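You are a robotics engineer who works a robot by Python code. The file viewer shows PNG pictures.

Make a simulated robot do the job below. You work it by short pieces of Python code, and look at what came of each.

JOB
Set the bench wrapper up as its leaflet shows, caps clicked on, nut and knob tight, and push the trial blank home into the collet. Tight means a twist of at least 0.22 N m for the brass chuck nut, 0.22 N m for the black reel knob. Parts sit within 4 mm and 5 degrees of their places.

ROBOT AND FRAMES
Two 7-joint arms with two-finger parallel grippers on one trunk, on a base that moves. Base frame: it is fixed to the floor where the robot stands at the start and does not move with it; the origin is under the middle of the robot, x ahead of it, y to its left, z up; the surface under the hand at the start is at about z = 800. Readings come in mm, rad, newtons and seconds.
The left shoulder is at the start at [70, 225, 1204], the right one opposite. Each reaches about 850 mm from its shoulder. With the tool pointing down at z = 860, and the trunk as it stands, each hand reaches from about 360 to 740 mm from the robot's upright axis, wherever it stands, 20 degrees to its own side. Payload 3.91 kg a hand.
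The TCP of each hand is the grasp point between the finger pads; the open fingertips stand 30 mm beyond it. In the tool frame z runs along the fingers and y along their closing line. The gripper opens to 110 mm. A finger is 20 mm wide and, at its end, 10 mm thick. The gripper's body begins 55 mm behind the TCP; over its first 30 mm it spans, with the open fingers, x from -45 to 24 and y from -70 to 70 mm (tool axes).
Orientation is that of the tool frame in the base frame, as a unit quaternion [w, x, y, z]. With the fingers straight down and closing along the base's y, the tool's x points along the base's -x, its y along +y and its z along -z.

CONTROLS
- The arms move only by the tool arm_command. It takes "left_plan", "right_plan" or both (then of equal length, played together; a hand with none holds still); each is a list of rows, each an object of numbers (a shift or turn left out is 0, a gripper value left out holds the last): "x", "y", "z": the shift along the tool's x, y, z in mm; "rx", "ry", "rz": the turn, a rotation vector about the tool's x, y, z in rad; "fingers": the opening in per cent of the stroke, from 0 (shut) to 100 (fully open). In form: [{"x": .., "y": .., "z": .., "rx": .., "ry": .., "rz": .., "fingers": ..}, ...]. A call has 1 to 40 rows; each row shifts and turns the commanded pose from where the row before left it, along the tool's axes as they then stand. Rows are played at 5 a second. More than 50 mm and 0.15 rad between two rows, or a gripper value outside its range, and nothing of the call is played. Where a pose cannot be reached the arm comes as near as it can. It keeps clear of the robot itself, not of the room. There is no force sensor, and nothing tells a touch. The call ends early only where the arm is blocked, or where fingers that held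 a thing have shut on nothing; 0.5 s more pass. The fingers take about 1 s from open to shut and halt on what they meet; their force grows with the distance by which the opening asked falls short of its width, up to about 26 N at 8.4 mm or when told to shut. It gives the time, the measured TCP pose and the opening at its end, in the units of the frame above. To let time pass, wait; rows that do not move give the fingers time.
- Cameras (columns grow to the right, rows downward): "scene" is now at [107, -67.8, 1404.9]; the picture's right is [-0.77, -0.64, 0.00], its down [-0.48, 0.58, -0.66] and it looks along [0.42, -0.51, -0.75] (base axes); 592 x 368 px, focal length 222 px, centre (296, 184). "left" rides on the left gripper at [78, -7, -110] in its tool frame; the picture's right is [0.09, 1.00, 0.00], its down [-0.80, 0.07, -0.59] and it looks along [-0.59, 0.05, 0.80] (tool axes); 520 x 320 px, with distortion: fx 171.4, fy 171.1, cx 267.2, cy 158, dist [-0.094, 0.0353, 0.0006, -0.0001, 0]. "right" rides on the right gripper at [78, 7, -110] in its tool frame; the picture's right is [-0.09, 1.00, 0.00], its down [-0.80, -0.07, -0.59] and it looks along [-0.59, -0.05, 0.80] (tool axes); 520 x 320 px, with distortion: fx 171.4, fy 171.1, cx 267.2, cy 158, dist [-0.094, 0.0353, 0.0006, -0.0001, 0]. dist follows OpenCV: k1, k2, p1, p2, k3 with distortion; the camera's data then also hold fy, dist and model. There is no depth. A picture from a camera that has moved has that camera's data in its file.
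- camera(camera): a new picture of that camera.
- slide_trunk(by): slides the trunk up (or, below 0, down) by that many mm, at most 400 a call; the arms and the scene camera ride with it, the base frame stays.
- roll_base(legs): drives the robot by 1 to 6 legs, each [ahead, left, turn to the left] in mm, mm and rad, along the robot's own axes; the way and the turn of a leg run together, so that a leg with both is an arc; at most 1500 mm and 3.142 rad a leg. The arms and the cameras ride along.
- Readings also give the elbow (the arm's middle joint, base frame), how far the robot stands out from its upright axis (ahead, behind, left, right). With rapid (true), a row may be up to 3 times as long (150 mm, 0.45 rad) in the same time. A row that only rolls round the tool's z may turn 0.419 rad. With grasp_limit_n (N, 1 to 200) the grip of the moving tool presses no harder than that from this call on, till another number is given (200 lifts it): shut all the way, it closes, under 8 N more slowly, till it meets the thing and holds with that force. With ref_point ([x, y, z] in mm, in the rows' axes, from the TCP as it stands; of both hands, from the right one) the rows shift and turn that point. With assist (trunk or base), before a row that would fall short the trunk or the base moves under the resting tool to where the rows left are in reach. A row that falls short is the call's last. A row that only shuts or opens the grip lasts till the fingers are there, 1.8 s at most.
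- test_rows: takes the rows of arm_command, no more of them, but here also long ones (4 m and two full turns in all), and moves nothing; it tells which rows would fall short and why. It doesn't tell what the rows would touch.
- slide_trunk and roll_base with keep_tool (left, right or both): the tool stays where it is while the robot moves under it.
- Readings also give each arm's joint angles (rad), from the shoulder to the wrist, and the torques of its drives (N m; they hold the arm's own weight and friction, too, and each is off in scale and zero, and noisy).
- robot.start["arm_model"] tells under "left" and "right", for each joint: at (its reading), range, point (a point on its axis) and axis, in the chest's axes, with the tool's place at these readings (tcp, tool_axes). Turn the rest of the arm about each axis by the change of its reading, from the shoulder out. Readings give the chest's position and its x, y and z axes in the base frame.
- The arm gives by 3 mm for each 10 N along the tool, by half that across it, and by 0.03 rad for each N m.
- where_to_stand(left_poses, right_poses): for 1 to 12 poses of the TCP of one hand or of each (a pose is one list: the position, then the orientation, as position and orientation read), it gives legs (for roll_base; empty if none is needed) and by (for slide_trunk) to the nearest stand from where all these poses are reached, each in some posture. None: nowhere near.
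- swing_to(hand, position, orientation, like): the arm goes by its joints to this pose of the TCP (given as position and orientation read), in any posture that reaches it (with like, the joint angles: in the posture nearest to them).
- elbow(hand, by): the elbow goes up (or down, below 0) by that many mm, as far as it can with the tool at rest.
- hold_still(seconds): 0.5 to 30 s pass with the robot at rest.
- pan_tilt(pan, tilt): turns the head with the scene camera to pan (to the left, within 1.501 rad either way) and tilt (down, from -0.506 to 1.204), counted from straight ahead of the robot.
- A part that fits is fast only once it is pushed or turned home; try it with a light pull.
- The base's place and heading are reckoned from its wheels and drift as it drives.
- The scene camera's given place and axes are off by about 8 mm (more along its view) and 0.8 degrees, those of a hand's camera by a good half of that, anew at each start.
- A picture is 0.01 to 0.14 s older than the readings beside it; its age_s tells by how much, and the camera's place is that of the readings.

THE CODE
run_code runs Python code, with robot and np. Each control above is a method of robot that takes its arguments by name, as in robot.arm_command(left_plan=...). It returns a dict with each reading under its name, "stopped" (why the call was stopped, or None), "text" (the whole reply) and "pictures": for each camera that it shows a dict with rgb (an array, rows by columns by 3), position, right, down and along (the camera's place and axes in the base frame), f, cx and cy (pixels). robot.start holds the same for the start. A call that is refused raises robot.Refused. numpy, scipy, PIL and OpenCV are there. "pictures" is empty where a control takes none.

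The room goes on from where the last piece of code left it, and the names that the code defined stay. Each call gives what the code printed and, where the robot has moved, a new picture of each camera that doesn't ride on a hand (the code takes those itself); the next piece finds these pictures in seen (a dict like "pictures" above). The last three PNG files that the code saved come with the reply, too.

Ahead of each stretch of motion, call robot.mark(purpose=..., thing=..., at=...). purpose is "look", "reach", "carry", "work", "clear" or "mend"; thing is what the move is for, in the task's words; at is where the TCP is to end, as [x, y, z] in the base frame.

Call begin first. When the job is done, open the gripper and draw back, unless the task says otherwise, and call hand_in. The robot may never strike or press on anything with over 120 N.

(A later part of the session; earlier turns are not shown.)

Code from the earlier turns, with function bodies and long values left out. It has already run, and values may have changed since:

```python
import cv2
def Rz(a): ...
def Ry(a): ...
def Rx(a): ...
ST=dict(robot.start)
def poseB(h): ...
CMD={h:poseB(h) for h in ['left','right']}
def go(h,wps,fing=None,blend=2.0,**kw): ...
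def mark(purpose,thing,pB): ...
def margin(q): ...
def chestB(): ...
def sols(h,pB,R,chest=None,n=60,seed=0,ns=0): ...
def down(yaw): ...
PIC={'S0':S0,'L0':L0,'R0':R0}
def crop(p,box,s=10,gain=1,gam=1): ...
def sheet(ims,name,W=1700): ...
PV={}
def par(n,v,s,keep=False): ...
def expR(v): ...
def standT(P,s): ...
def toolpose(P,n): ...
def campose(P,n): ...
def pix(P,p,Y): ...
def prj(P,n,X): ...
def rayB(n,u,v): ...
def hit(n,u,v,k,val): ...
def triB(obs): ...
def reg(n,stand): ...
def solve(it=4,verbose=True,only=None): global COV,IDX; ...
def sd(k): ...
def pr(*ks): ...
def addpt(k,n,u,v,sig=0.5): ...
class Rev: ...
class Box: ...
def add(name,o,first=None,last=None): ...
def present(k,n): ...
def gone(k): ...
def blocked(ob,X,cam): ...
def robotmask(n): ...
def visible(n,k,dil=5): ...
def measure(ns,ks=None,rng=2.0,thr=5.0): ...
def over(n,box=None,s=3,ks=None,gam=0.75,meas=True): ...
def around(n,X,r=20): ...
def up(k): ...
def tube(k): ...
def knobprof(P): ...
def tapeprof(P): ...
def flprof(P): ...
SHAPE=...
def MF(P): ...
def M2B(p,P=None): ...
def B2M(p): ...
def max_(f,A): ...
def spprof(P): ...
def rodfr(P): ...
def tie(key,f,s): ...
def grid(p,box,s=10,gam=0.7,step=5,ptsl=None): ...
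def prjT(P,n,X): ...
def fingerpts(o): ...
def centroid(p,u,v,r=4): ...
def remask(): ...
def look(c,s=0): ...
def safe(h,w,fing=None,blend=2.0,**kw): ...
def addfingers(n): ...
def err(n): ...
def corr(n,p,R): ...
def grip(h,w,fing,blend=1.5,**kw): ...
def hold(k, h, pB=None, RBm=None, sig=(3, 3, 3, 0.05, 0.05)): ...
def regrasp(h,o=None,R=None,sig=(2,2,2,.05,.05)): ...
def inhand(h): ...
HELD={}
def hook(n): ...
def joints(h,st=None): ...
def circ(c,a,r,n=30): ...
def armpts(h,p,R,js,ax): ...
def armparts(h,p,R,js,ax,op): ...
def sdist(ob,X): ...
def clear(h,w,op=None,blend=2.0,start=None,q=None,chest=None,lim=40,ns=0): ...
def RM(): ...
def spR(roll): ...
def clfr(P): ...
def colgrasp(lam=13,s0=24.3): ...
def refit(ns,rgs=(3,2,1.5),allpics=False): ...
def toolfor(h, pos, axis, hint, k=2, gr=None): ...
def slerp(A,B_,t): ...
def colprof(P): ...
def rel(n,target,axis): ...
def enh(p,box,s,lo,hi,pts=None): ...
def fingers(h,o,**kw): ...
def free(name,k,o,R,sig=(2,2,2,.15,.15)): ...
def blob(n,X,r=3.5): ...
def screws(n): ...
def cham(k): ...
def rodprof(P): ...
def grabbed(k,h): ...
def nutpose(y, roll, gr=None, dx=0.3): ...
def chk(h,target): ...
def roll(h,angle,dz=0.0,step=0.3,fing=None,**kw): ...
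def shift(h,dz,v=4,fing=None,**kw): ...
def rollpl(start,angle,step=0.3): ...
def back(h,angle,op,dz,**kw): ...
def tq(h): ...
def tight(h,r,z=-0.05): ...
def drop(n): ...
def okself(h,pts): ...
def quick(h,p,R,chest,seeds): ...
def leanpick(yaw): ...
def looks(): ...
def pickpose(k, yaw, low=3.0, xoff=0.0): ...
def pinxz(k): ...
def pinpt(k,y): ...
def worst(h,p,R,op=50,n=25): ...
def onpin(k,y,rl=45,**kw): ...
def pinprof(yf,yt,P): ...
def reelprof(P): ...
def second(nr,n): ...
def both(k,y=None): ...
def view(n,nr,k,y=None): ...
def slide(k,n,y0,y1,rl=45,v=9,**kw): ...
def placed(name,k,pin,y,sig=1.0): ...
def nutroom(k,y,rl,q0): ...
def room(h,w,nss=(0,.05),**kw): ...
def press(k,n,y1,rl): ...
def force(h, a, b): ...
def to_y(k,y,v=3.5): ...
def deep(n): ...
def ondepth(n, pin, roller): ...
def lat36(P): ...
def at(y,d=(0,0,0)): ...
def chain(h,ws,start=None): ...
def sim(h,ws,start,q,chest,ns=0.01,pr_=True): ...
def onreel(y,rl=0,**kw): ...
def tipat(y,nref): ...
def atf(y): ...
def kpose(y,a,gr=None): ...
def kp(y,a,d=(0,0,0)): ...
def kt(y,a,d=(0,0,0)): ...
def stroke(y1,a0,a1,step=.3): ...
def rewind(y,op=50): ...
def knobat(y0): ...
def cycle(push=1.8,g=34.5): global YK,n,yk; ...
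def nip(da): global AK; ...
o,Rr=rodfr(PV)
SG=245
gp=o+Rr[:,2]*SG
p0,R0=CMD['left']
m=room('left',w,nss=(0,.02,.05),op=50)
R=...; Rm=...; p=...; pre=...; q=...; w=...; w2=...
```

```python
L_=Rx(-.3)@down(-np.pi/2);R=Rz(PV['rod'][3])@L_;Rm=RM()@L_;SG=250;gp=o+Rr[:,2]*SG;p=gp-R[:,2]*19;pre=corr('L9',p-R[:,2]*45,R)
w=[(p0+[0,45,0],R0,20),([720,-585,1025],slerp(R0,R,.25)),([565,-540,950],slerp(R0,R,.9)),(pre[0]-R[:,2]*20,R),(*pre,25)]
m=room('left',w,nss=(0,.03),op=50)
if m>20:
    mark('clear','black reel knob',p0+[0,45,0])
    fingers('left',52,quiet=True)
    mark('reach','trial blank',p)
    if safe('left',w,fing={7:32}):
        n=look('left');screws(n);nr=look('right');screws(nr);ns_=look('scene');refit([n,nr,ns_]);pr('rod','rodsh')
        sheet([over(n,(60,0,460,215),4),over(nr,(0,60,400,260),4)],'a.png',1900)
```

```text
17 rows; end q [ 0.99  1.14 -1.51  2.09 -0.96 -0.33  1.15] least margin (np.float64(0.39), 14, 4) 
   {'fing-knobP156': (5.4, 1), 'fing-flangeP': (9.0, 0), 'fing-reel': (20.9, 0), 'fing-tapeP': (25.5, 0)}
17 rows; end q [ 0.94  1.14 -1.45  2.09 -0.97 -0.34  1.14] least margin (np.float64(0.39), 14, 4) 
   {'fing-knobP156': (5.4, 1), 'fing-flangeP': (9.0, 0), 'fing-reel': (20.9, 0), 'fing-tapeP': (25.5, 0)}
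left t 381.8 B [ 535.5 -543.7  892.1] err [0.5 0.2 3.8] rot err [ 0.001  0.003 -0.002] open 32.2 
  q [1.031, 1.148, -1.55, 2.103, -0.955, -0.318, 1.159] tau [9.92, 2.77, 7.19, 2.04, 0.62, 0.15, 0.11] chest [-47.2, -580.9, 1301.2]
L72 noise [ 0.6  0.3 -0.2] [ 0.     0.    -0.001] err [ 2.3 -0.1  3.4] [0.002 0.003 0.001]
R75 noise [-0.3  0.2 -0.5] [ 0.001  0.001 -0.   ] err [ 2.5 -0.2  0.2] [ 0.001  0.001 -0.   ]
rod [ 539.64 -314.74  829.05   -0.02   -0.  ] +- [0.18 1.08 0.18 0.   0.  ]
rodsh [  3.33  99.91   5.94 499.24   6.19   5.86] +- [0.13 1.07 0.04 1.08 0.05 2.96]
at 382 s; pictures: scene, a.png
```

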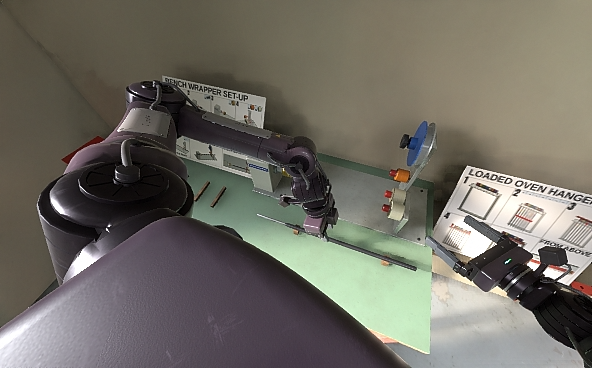

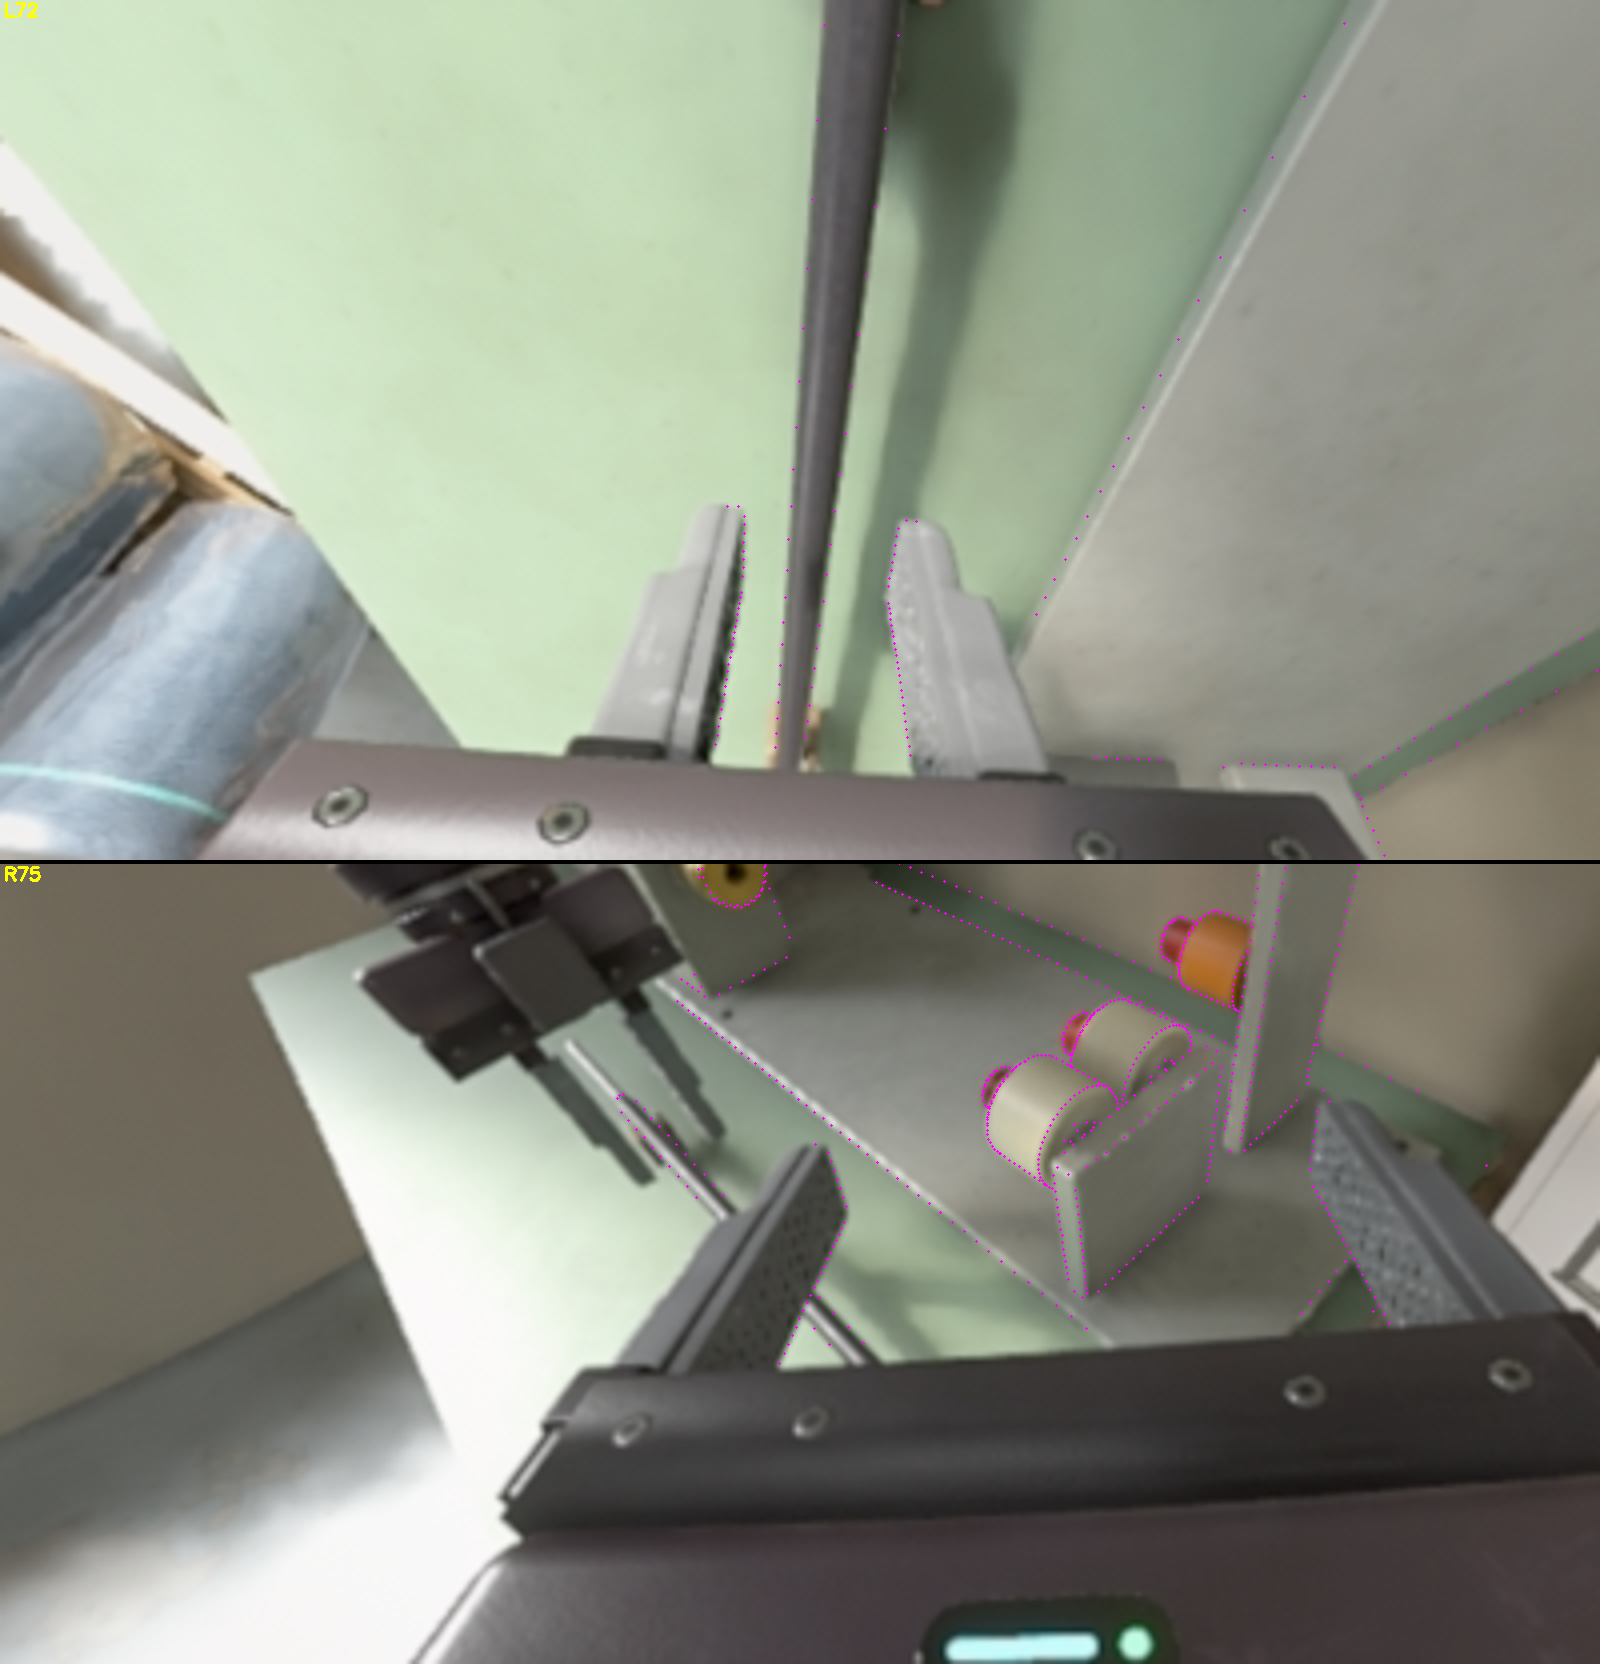

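```python
o,Rr=rodfr(PV);gp=o+Rr[:,2]*SG;R=Rz(PV['rod'][3])@L_;p=gp-R[:,2]*18;pc=corr(n,p,R)
mark('reach','trial blank',pc[0])
grip('left',[(pc[0]-R[:,2]*14,pc[1],18),(*pc,9)],0)
# the blank still lies in its V-blocks: use it as the reference for where it sits in the hand
n=look('left');screws(n);nr=look('right');screws(nr);ns_=look('scene');refit([n,nr,ns_],(2,1.5));pr('rod','rodsh')
t,Rt=toolpose(PV,n);o,Rr=rodfr(PV);GROD=(Rt.T@(o-t),Rt.T@Rr);print(GROD[0].round(2),GROD[1][:,2].round(4),(GROD[0]+GROD[1][:,2]*SG).round(2))
sheet([over(n,(160,0,460,215),4),over(ns_,(240,190,440,290),6)],'a.png',1900)
```

```text
left t 384.0 B [ 534.7 -559.9  845.6] err [ 1.  -0.6  2.5] rot err [ 0.002  0.005 -0.005] open 12.5 
  q [0.951, 1.045, -1.585, 1.976, -0.852, -0.367, 1.087] tau [9.23, 3.58, 6.1, 3.05, 0.28, 0.19, 0.15] chest [-47.2, -581.2, 1301.2]
L73 noise [ 0.5 -0.5  0.3] [-0.    -0.001 -0.001] err [ 2.4 -0.6  2.4] [ 0.003  0.005 -0.   ]
R76 noise [-0.1  0.3 -0.4] [0.001 0.001 0.   ] err [ 2.7 -0.2  0.1] [0.001 0.001 0.   ]
rod [ 539.63 -314.74  829.07   -0.02   -0.  ] +- [0.18 1.08 0.18 0.   0.  ]
rodsh [  3.33  99.92   5.97 499.25   6.19   5.77] +- [0.13 1.07 0.04 1.08 0.05 2.96]
[239.11  -0.33 -56.48] [-0.956  0.001  0.293] [ 0.12 -0.07 16.87]
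at 384 s; pictures: scene, a.png
```

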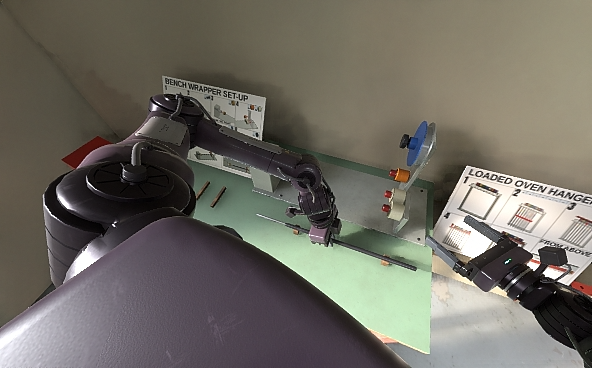

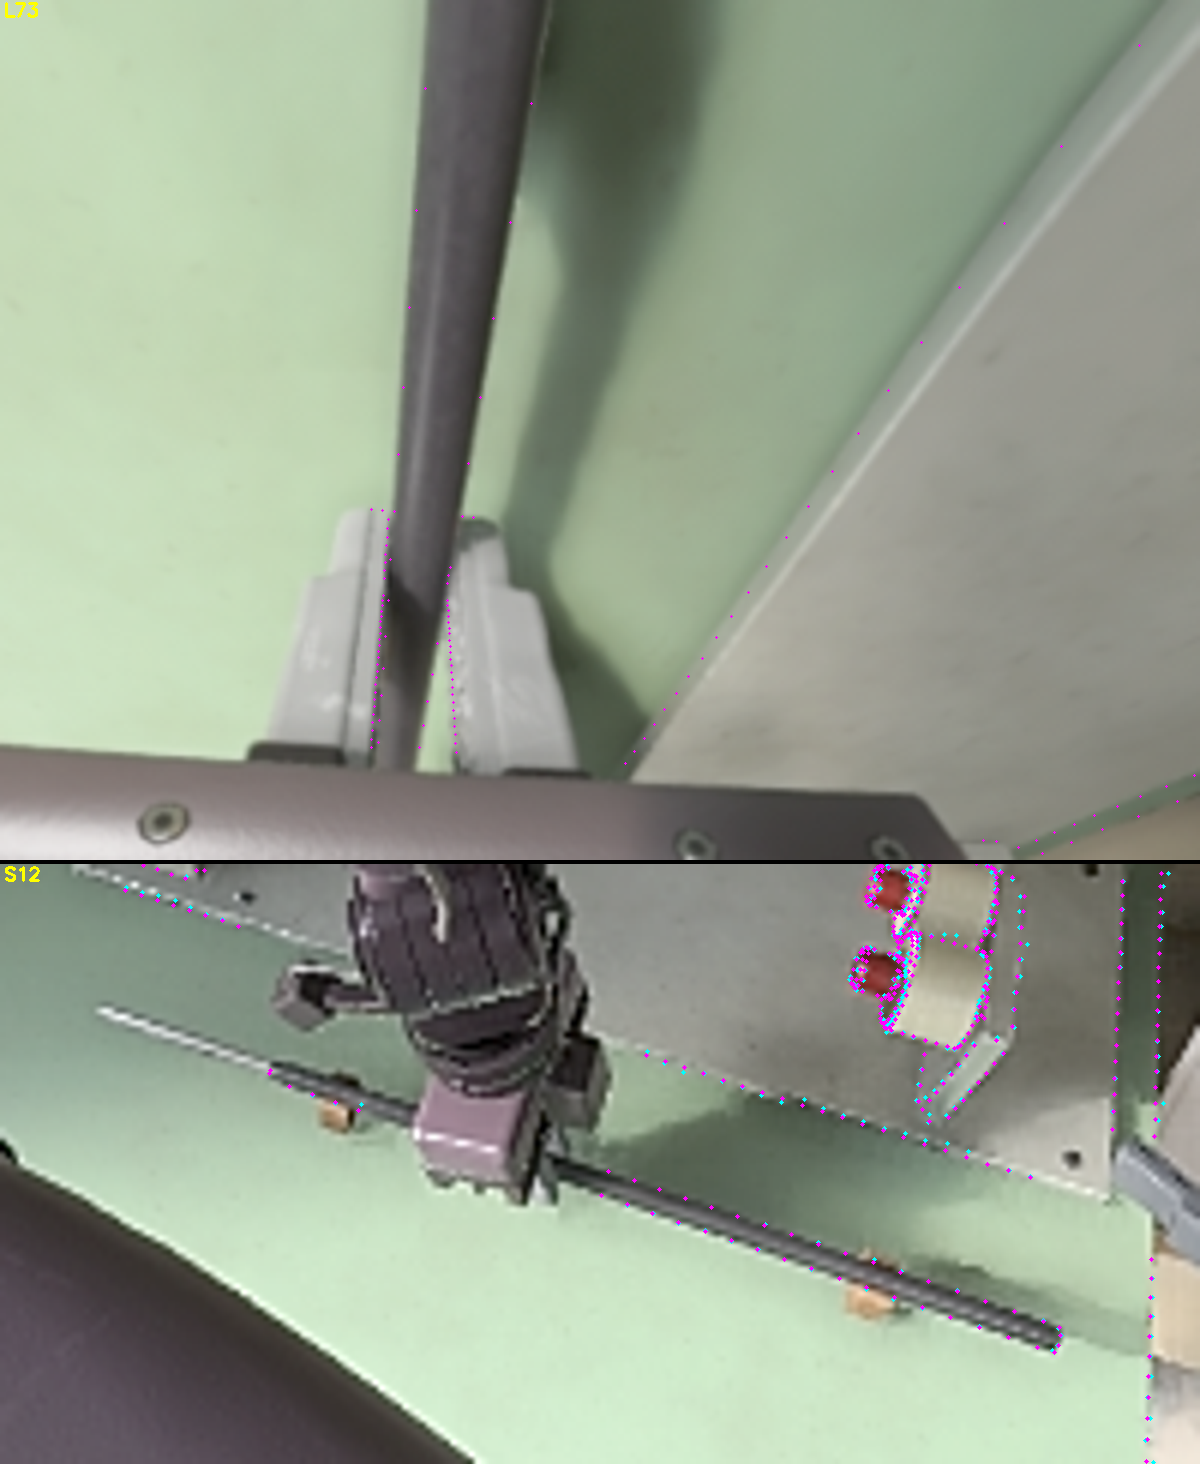

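```python
gone('rod');HELD['left']=dict(k='rod');regrasp('left',*GROD,sig=(2,2,2,.01,.01))
def rodpose(x,y,z,gr=None):
    return toolfor('left',M2B([x,y,z]),-RM()[:,1],Rm[:,1],k=1,gr=gr or GROD)
ZS=915.6
p0,R0=CMD['left'];cp=lambda *a:corr('L73',*rodpose(*a))
w=[(p0+[0,0,25],R0,12),(p0+[0,-10,70],R0,25),(*cp(-105,-80,948),30),(*cp(-8,-81,946),30),(*cp(0,-81,932),15),(*cp(0,-81,ZS+4),8)]
m=room('left',w,nss=(0,.03));print(m)
if m>20:
    mark('carry','trial blank to the collet',cp(0,-8,ZS)[0])
    if safe('left',w):
        HELD.pop('left')
        n=look('left');screws(n);nr=look('right');screws(nr);ns_=look('scene');refit([n,nr,ns_],(2,1.5))
        t,Rt=toolpose(PV,n);tip=t+Rt@GROD[0];ax=Rt@GROD[1][:,2];print(B2M(tip).round(2),(ax@RM()).round(4))
        sheet([over(n,(130,0,430,215),4),over(nr,(150,30,400,180),6),over(ns_,(260,130,450,240),7)],'a.png',1900)
```

```text
16 rows; end q [ 1.25  0.7  -1.46  1.48 -1.17 -0.11  1.09] least margin (np.float64(0.24), 8, 5) 
   {'fing-table': (13.5, 0), 'part-nut2': (14.7, 13), 'fing-cap1P': (20.4, 15), 'fing-cap2Q': (20.8, 15), 'part-table': (22.5, 0), 'fing-pin1': (27.2, 15), 'fing-pin2': (27.5, 15)}
16 rows; end q [ 1.31  0.7  -1.56  1.49 -1.12 -0.06  1.13] least margin (np.float64(0.25), 8, 5) 
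   {'fing-table': (13.5, 0), 'part-nut2': (14.7, 13), 'fing-cap1P': (20.4, 15), 'fing-cap2Q': (20.8, 15), 'part-table': (22.5, 0), 'fing-pin1': (27.2, 15), 'fing-pin2': (27.5, 15)}
99
left t 387.6 B [ 684.2 -649.1  935.5] err [ 0.7 -0.4  2.1] rot err [ 0.     0.007 -0.   ] open 12.4 
  q [1.257, 0.712, -1.466, 1.489, -1.168, -0.098, 1.101] tau [18.42, 1.25, 10.31, 1.36, 0.94, 0.21, 0.17] chest [-46.4, -582.8, 1301.3]
L74 noise [ 0.7 -0.7  0.1] [ 0. -0.  0.] err [ 3.3 -0.7  2.2] [0.001 0.007 0.005]
R77 noise [-0.1 -0.  -0.2] [0.001 0.001 0.001] err [ 2.8 -0.8  0.3] [0.001 0.001 0.   ]
[ -0.4  -81.18 918.96] [ 0.005 -1.     0.002]
at 388 s; pictures: scene
```

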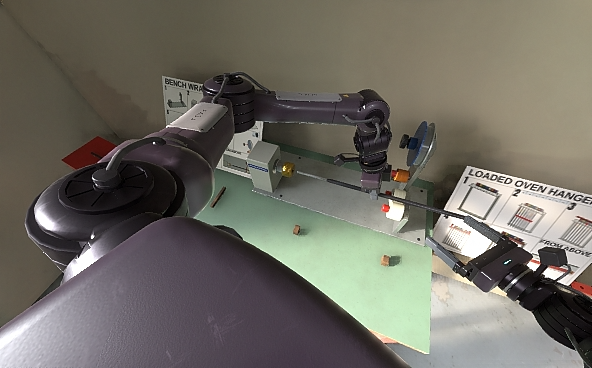

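```python
def rodfit(ns,show_=True):
    n=ns[0];t,Rt=toolpose(PV,n);tip=t+Rt@GROD[0];Rr=Rt@GROD[1];nm='rodF'+n;i=list(PIC).index(n);mid=tip+Rr[:,2]*SG
    par('q_'+nm,np.r_[mid,0,0],[.7,3,.7,.015,.015])
    def fr(P):
        q=P['q_'+nm];R=Rr@expR([q[3],q[4],0]);return q[:3]-R[:,2]*SG,R
    add(nm,Rev(fr,*SHAPE['rod']),i,i+len(ns));refit(ns,(2,1.5,1.2))
    o,R=fr(PV);print('by hand: tip',B2M(tip).round(2),(Rr[:,2]@RM()).round(4),'| fitted: tip',B2M(o).round(2),(R[:,2]@RM()).round(4),'sd',np.round(sd('q_'+nm),4));return o,R
o,Rr=rodfit([n,nr,ns_])
def dots(k,box,s,X,gam=.8):
    im=crop(PIC[k],box,s,1,gam).copy()
    for u,v in prj(PV,k,np.array(X)): cv2.circle(im,(int((u-box[0]+.5)*s),int((v-box[1]+.5)*s)),2,(255,0,0),-1)
    return im
X=[o+Rr[:,2]*s for s in(0,20,40,60,80,100)]+[M2B([0,-65.7,ZS])]
bs=(275,155,335,190);br=around(nr,M2B([0,-90,ZS]),22)
sheet([over(n,(170,0,400,200),4),over(nr,(150,30,400,190),3),dots(ns_,bs,16,X),over(ns_,bs,14),dots(nr,br,10,X),over(ns_,(320,170,470,230),7)],'a.png',1900)
```

```text
L74 noise [ 0.7 -0.7  0.1] [-0.    -0.001  0.   ] err [ 3.3 -0.8  2.2] [0.001 0.007 0.005]
R77 noise [-0.1 -0.  -0.3] [0.001 0.001 0.001] err [ 2.9 -0.8  0.2] [0.001 0.001 0.   ]
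by hand: tip [ -0.41 -81.18 918.96] [ 0.005 -1.     0.002] | fitted: tip [ -0.33 -81.02 919.6 ] [ 0.004 -1.     0.001] sd [0.277 1.334 0.411 0.005 0.003]
at 388 s; pictures: a.png
```

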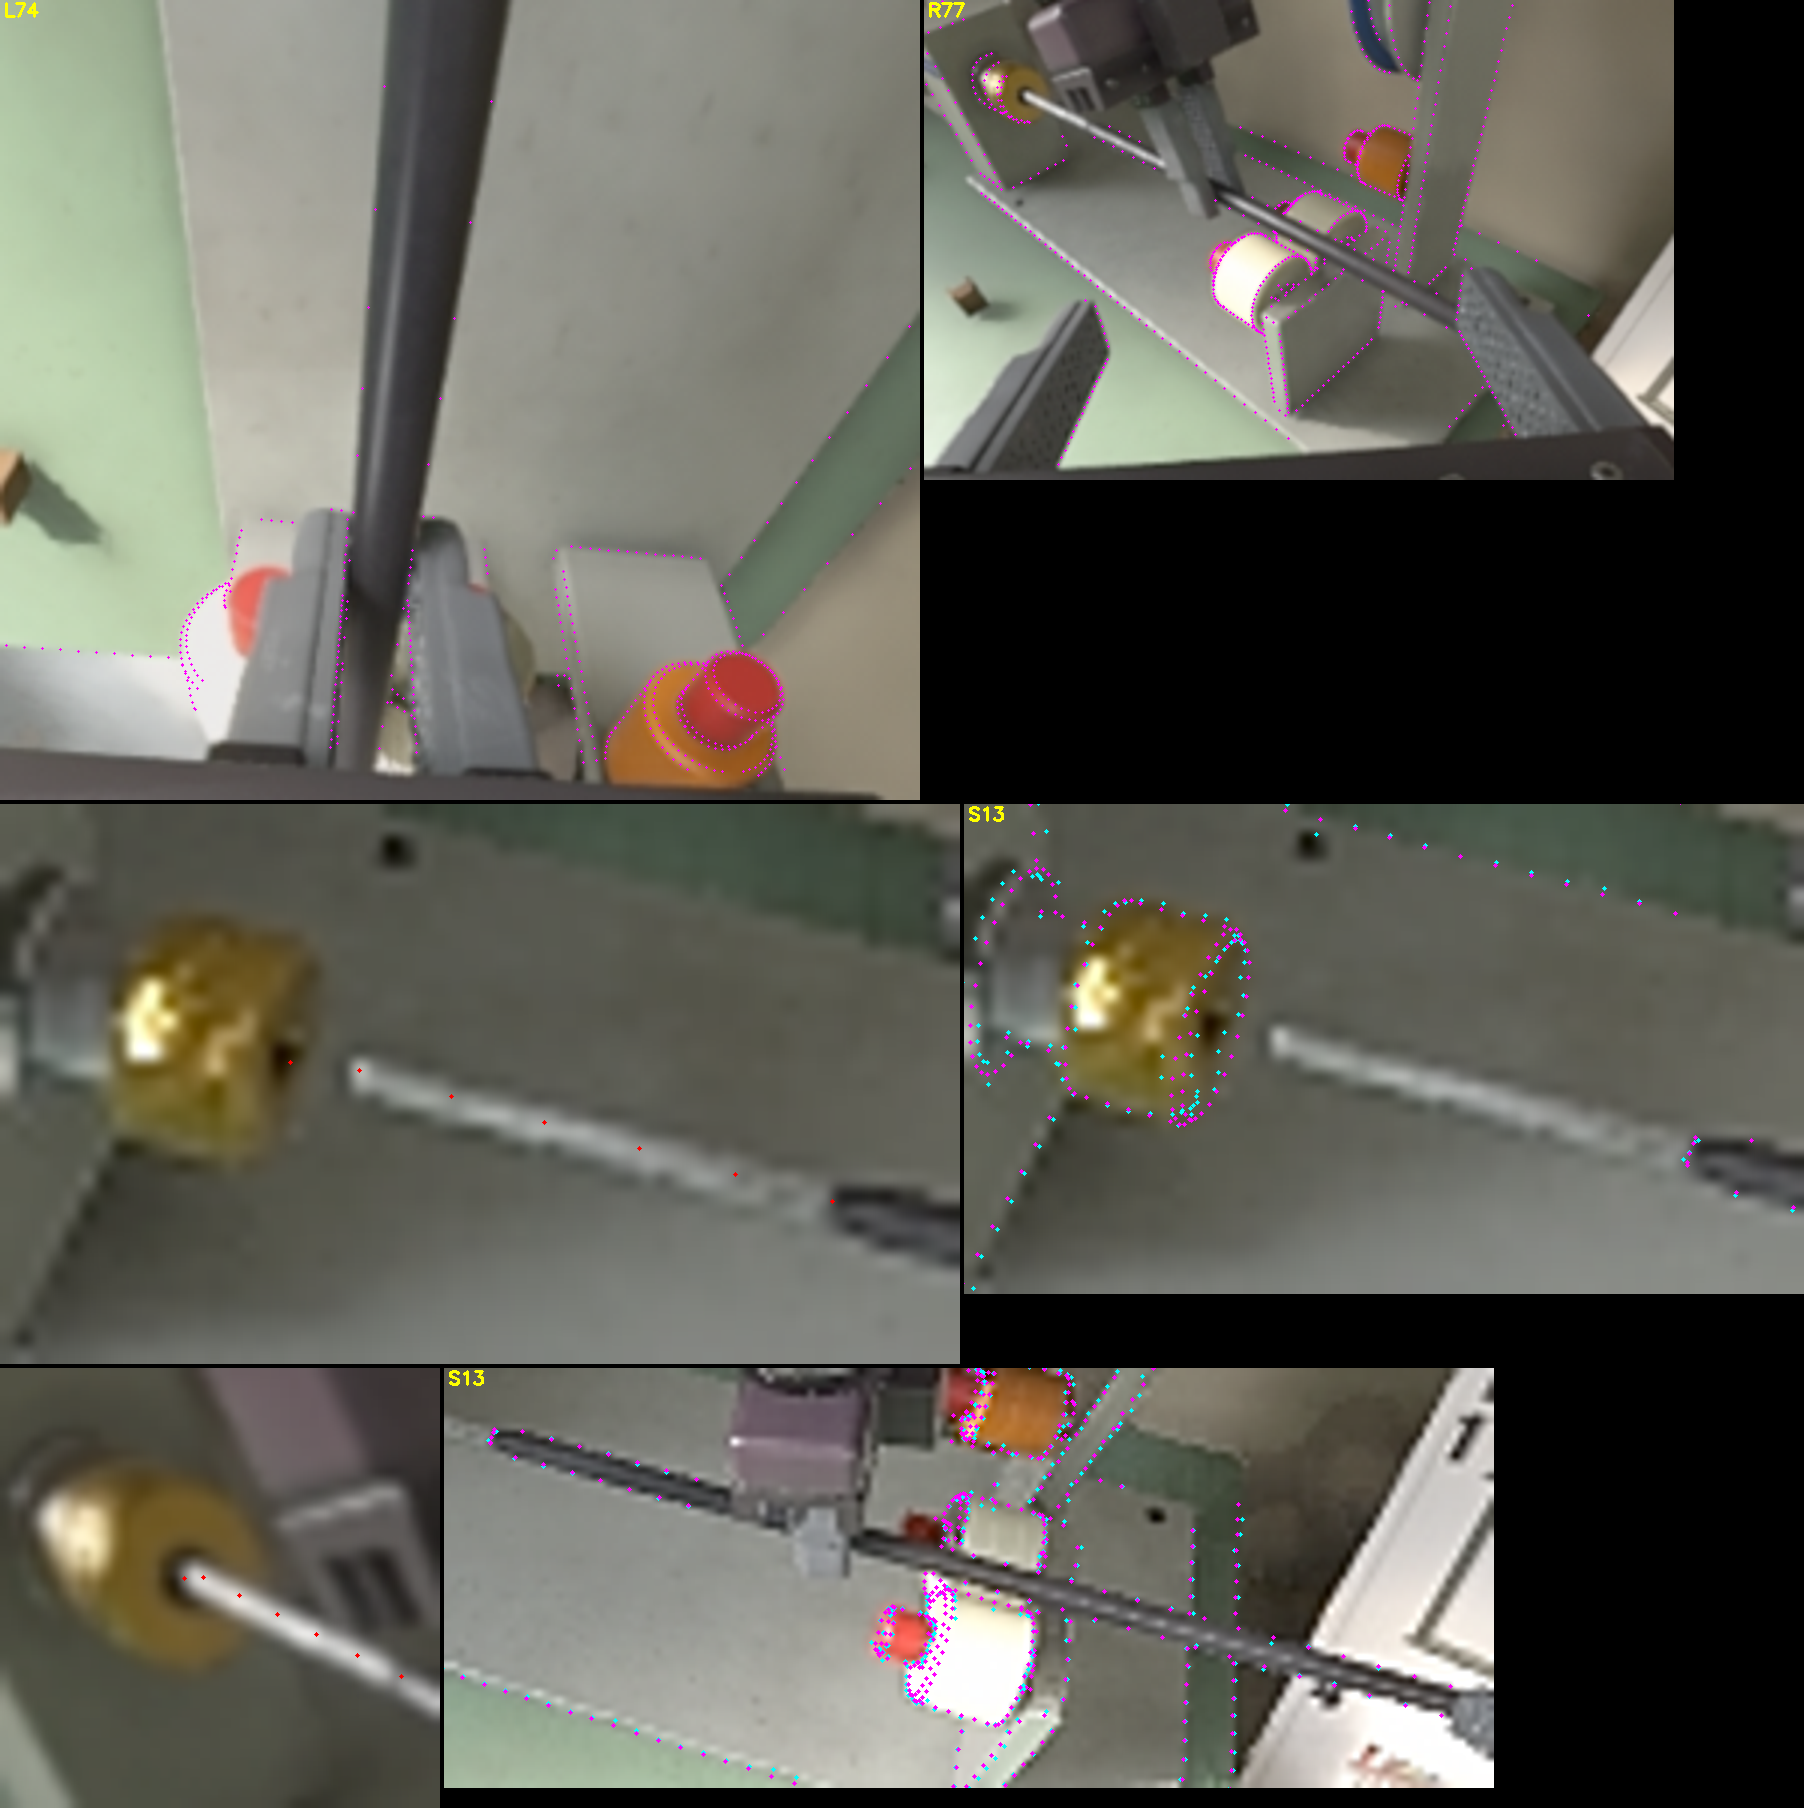

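```python
from scipy.ndimage import map_coordinates
def lineoff(k,o,ax,ss,half=9,sign=1):
    im=(PIC[k]['rgb'].astype(float).mean(2)/255)**1.0;out=[]
    for s in ss:
        dz=np.linspace(-half,half,61);X=np.array([o+ax*(s+e)+[0,0,d] for e in np.linspace(-5,5,7) for d in dz]);u=prj(PV,k,X)
        f=map_coordinates(im,[u[:,1],u[:,0]],order=3).reshape(7,-1).mean(0)*sign;f=f-np.linspace(f[:4].mean(),f[-4:].mean(),61);f=np.clip(f-.25*f.max(),0,.5*f.max());out.append((f*dz).sum()/f.sum())
    return np.round(out,1)
print('scene steel',lineoff(ns_,o,Rr[:,2],[10,20,30,40,50,60],14),'body',lineoff(ns_,o,Rr[:,2],[115,135,155,175,380,400],22,-1))
print('right steel',lineoff(nr,o,Rr[:,2],[10,20,30,40,50,60,70],9),'body',lineoff(nr,o,Rr[:,2],[350,370],12,-1))
o_,R_=rodfr(PV);print('on blocks, scene steel',lineoff('S12',o_,R_[:,2],[10,20,30,40],18),'body',lineoff('S12',o_,R_[:,2],[155,300,350,450],28,-1))
for k in(ns_,nr): d=M2B([0,-90,ZS])-campose(PV,k)[0];print(k,(d/np.linalg.norm(d)).round(2),np.linalg.norm(d).round())
print(B2M(PV['q_nut2'][:3]),B2M(PV['q_collet4'][:3]))
```

```text
scene steel [-2.5 -2.6 -2.2 -1.7 -1.2 -1.6] body [ 0.  -0.  -0.4 -0.6  1.2  7.7]
right steel [-1.4 -1.4 -1.4 -1.6 -1.5 -0.9 -0.9] body [ 0.5 -0.2]
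on blocks, scene steel [-2.6 -2.4 -3.3 -2.5] body [ 6.4 -1.3 -1.2  0.6]
S13 [ 0.59  0.21 -0.78] 731.0
R77 [ 0.32  0.88 -0.35] 549.0
[  0.112 -36.617 915.32 ] [ -0.111 -10.519 915.448]
at 388 s; pictures: none, as the robot has not moved
```

```python
NREF=n;ZS=915.4;cp=lambda *a:corr(NREF,*rodpose(*a))
go('left',[(*cp(0,-74,ZS),4),(*cp(0,-68,ZS),4)],blend=1)
def rodlook():
    global n,nr,ns_,o,Rr
    n=look('left');screws(n);nr=look('right');screws(nr);ns_=look('scene');refit([n,nr,ns_],(2,))
    o,Rr=rodfit([n,nr,ns_])
    X=[o+Rr[:,2]*s for s in(0,20,40,60,80,100)]+[M2B([0,-65.3,ZS])]
    sheet([dots(ns_,bs,16,X),dots(nr,br,13,X),over(n,(170,60,400,200),4),crop(PIC[nr],(150,30,400,190),3)],'a.png',1900)
rodlook();FREE=dict(ST)
print('scene steel',lineoff(ns_,o,Rr[:,2],[20,30,40,50,60],14),'right steel',lineoff(nr,o,Rr[:,2],[20,30,40,50,60,70],9))
```

```text
left t 389.2 B [ 682.6 -636.1  932.4] err [-0.1 -0.5  3.1] rot err [ 0.004  0.009 -0.003] open 12.4 
  q [1.246, 0.745, -1.468, 1.51, -1.164, -0.094, 1.079] tau [18.36, 0.58, 10.2, 1.07, 0.88, 0.27, 0.13] chest [-46.4, -582.7, 1301.3]
L75 noise [0.4 0.4 0.9] [-0.    -0.001  0.   ] err [2.6 0.4 2.6] [0.003 0.01  0.002]
R78 noise [-0.   0.1 -0.2] [0.001 0.001 0.   ] err [ 3.  -0.6  0.3] [0.001 0.001 0.001]
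L75 noise [ 0.7 -0.   0.8] [-0.001 -0.001  0.001] err [ 3.  -0.   2.5] [0.003 0.009 0.003]
R78 noise [-0.1  0.1 -0.3] [0.001 0.001 0.001] err [ 2.9 -0.5  0.1] [0.001 0.001 0.001]
by hand: tip [  0.   -66.82 916.33] [-0.003 -1.    -0.002] | fitted: tip [  0.11 -67.07 917.65] [-0.003 -1.    -0.006] sd [0.27  1.262 0.414 0.004 0.003]
scene steel [-3.  -3.3 -2.  -0.8 -0.7] right steel [-2.  -1.8 -1.5 -1.2 -1.5 -1.9]
at 389 s; pictures: scene, a.png
```

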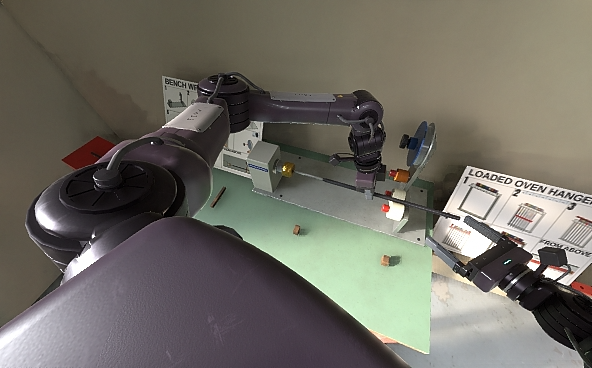

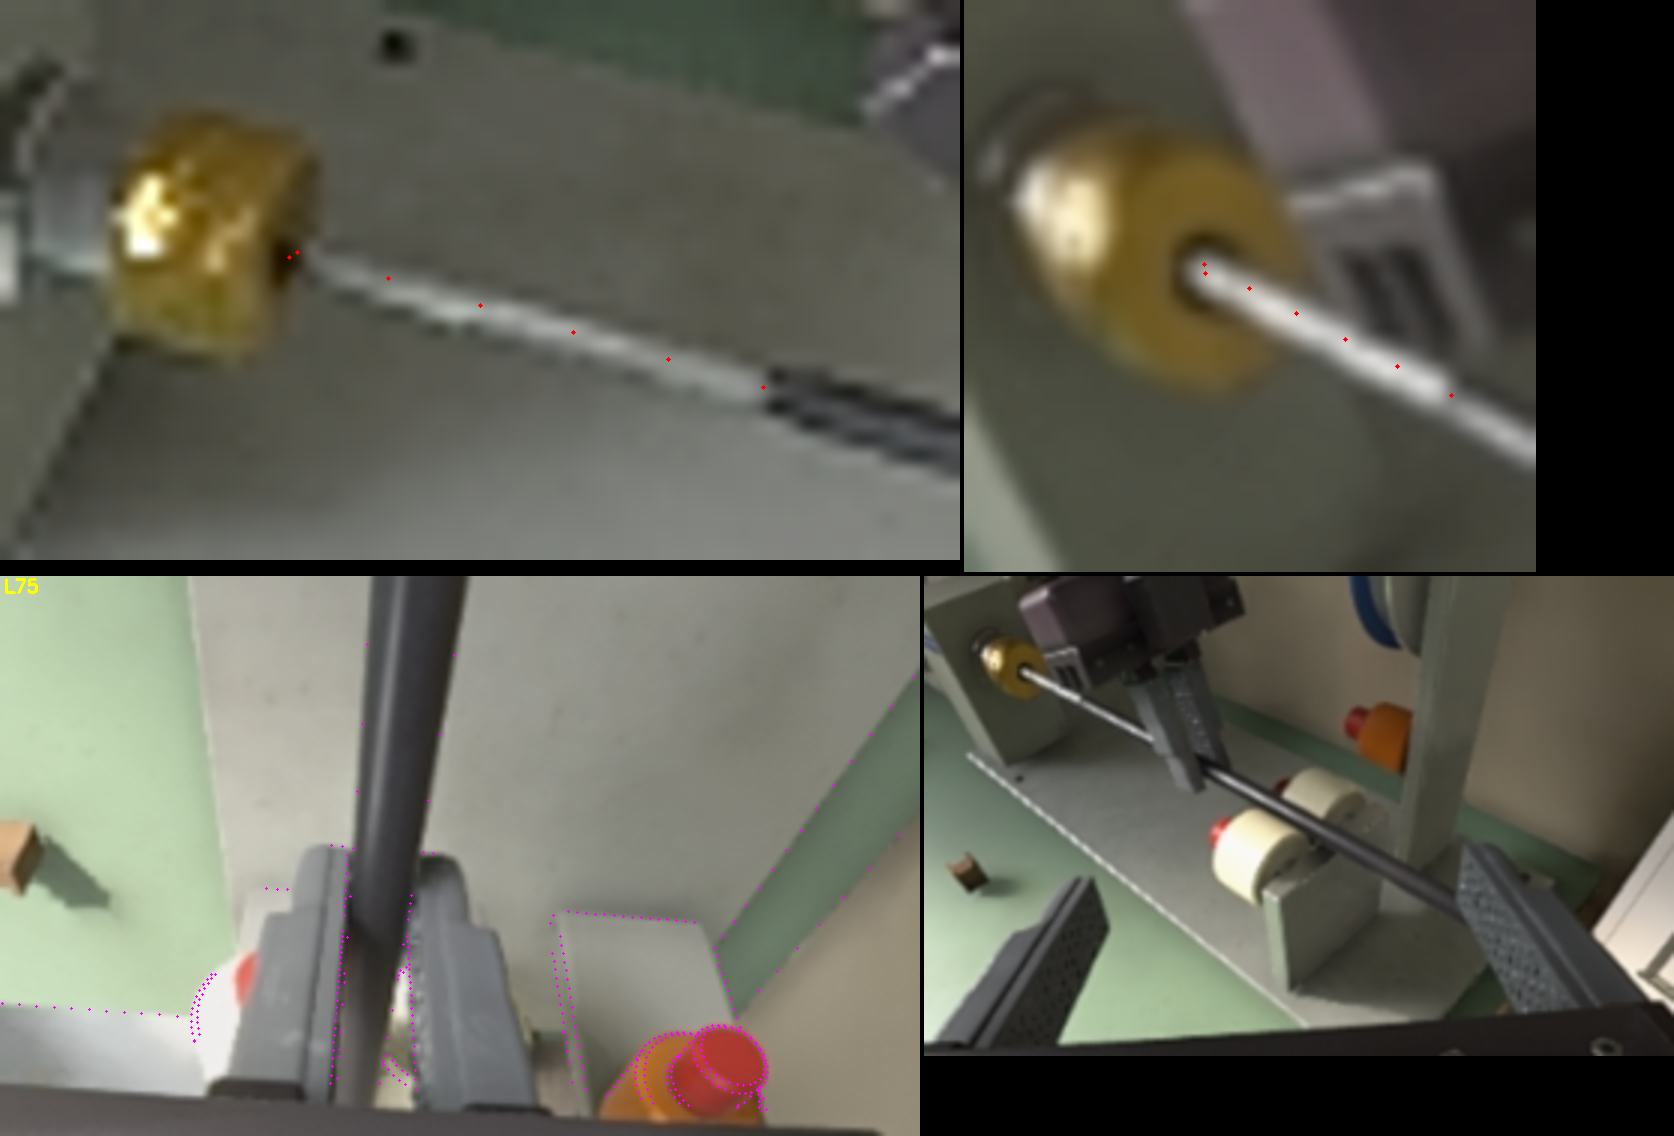

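```python
mark('work','push the trial blank home into the collet',cp(0,-8,ZS)[0])
go('left',[(*cp(0,-63,ZS-.4),3),(*cp(0,-48,ZS-.4),3.5)],blend=1)
rodlook();print(force('left',FREE,ST))
```

```text
left t 391.0 B [ 684.7 -615.3  931.8] err [1.8 0.2 2.9] rot err [-0.005  0.007 -0.003] open 12.4 
  q [1.25, 0.812, -1.487, 1.557, -1.141, -0.079, 1.066] tau [16.9, 1.27, 9.47, 1.64, 0.61, 0.56, 0.21] chest [-46.0, -582.5, 1300.8]
L76 noise [ 0.1  0.3 -0.5] [0.001 0.    0.   ] err [2.7 0.7 2.8] [-0.004  0.008  0.003]
R79 noise [ 0.2 -0.2 -0.6] [ 0.002 -0.     0.001] err [ 3.3 -0.5 -0.3] [0.001 0.    0.002]
L76 noise [ 0.1  0.  -0.8] [ 0. -0.  0.] err [2.7 0.5 2.5] [-0.004  0.008  0.004]
R79 noise [ 0.2 -0.2 -0.7] [ 0.002 -0.     0.001] err [ 3.3 -0.5 -0.4] [0.001 0.    0.002]
by hand: tip [ -0.15 -46.59 914.3 ] [-0.002 -1.     0.005] | fitted: tip [  0.21 -47.11 915.9 ] [-0.004 -1.    -0.   ] sd [0.32  1.173 0.44  0.004 0.003]
[-1.7  0.4 -1. ]
at 391 s; pictures: scene, a.png
```

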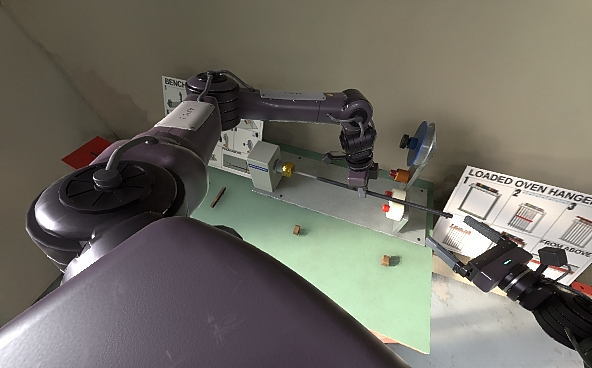

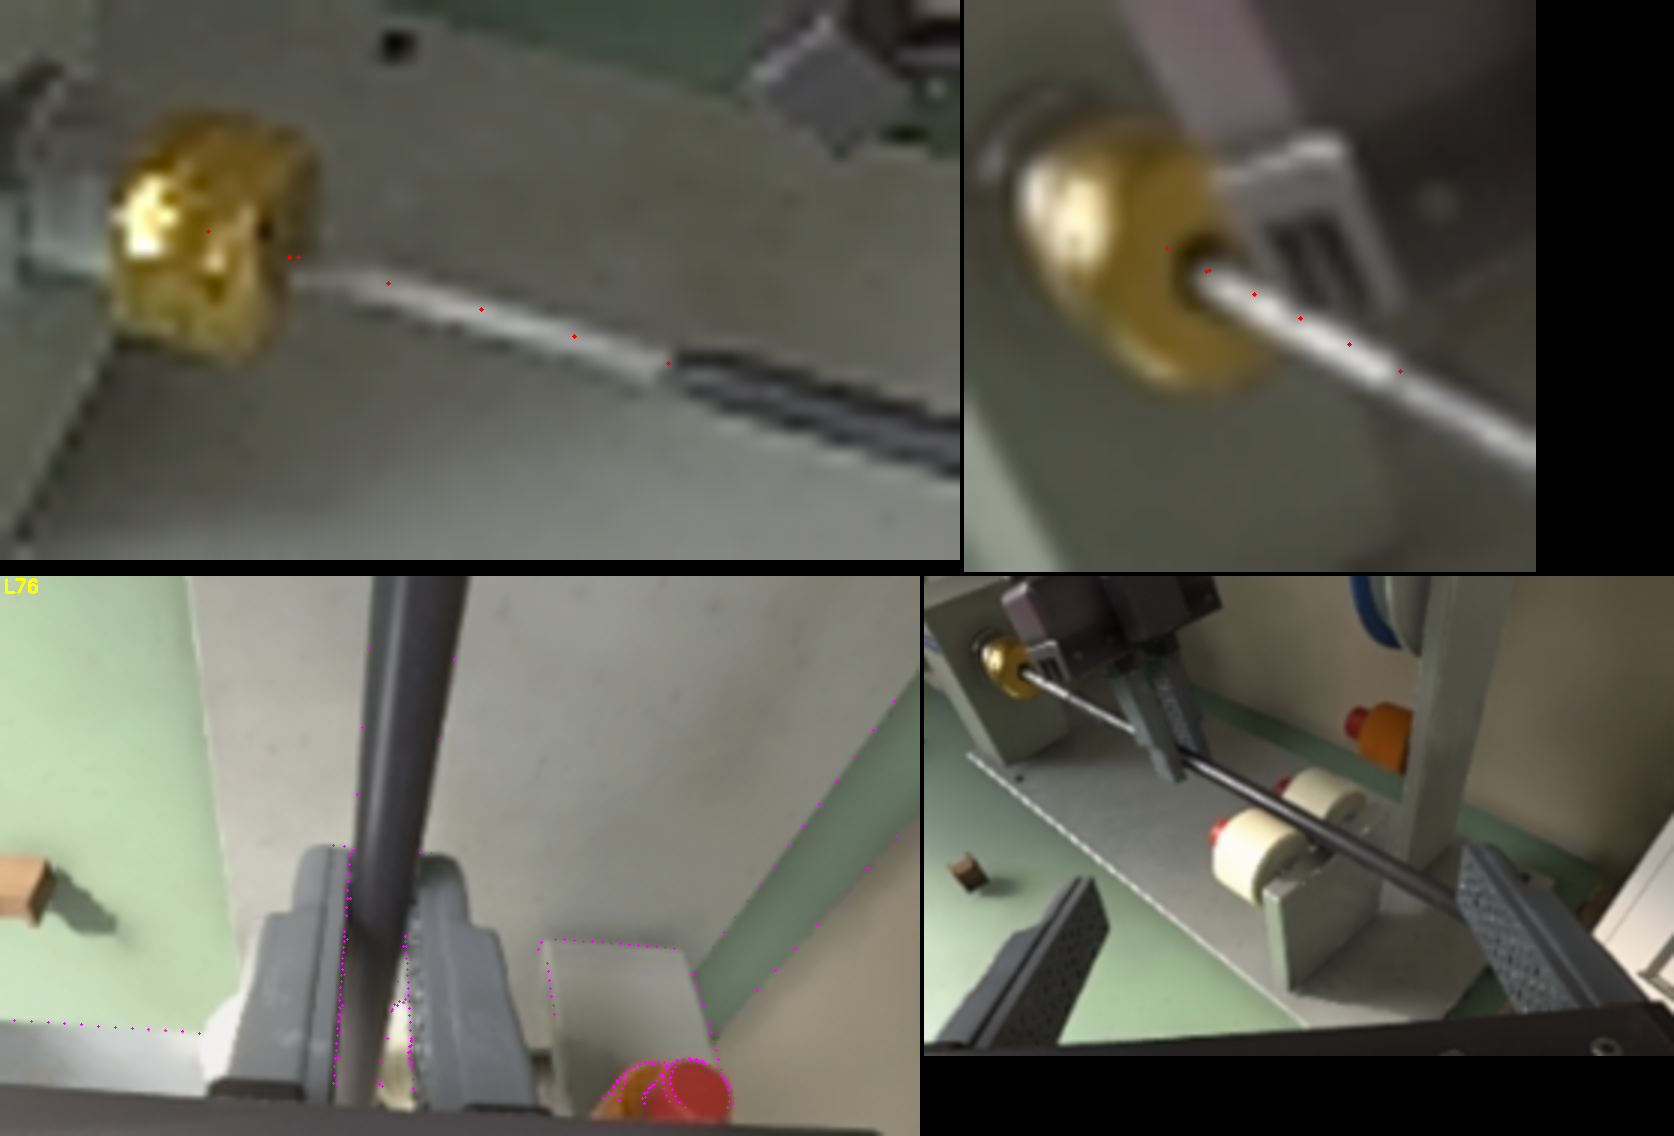

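```python
def rodgo(y,v=5):
    r=go('left',[(*cp(0,y,ZS-.2),v)],blend=1,quiet=True);e=poseB('left')[0]-CMD['left'][0];print(y,'lag',e.round(1),force('left',FREE,ST),r['stopped']);return -e[1]
lag=rodgo(-22)
if lag<3: lag=rodgo(-6,4)
rodlook()
```

```text
-22 lag [ 1.3 -0.6  2.3] [-1.4  0.8 -1.6] None
-6 lag [ 0.3 -2.5  2.8] [-2.   4.1 -2.2] None
L77 noise [0.1 0.2 0.1] [-0. -0.  0.] err [ 2.2 -2.1  2.7] [-0.006  0.006  0.001]
R80 noise [ 0.4 -0.4 -0.8] [0.    0.    0.001] err [ 3.1 -1.2 -0.1] [ 0.001 -0.     0.001]
L77 noise [ 0.3 -0.  -0.1] [-0.    -0.     0.001] err [ 2.4 -2.3  2.5] [-0.006  0.006  0.002]
R80 noise [ 0.6 -0.9 -1.1] [ 0.001 -0.001  0.003] err [ 3.4 -1.6 -0.4] [ 0.002 -0.001  0.003]
by hand: tip [ -0.06  -7.45 913.88] [-0.004 -1.     0.007] | fitted: tip [  0.63  -7.43 914.23] [-0.006 -1.     0.006] sd [0.35  0.964 0.445 0.003 0.002]
at 394 s; pictures: scene, a.png
```

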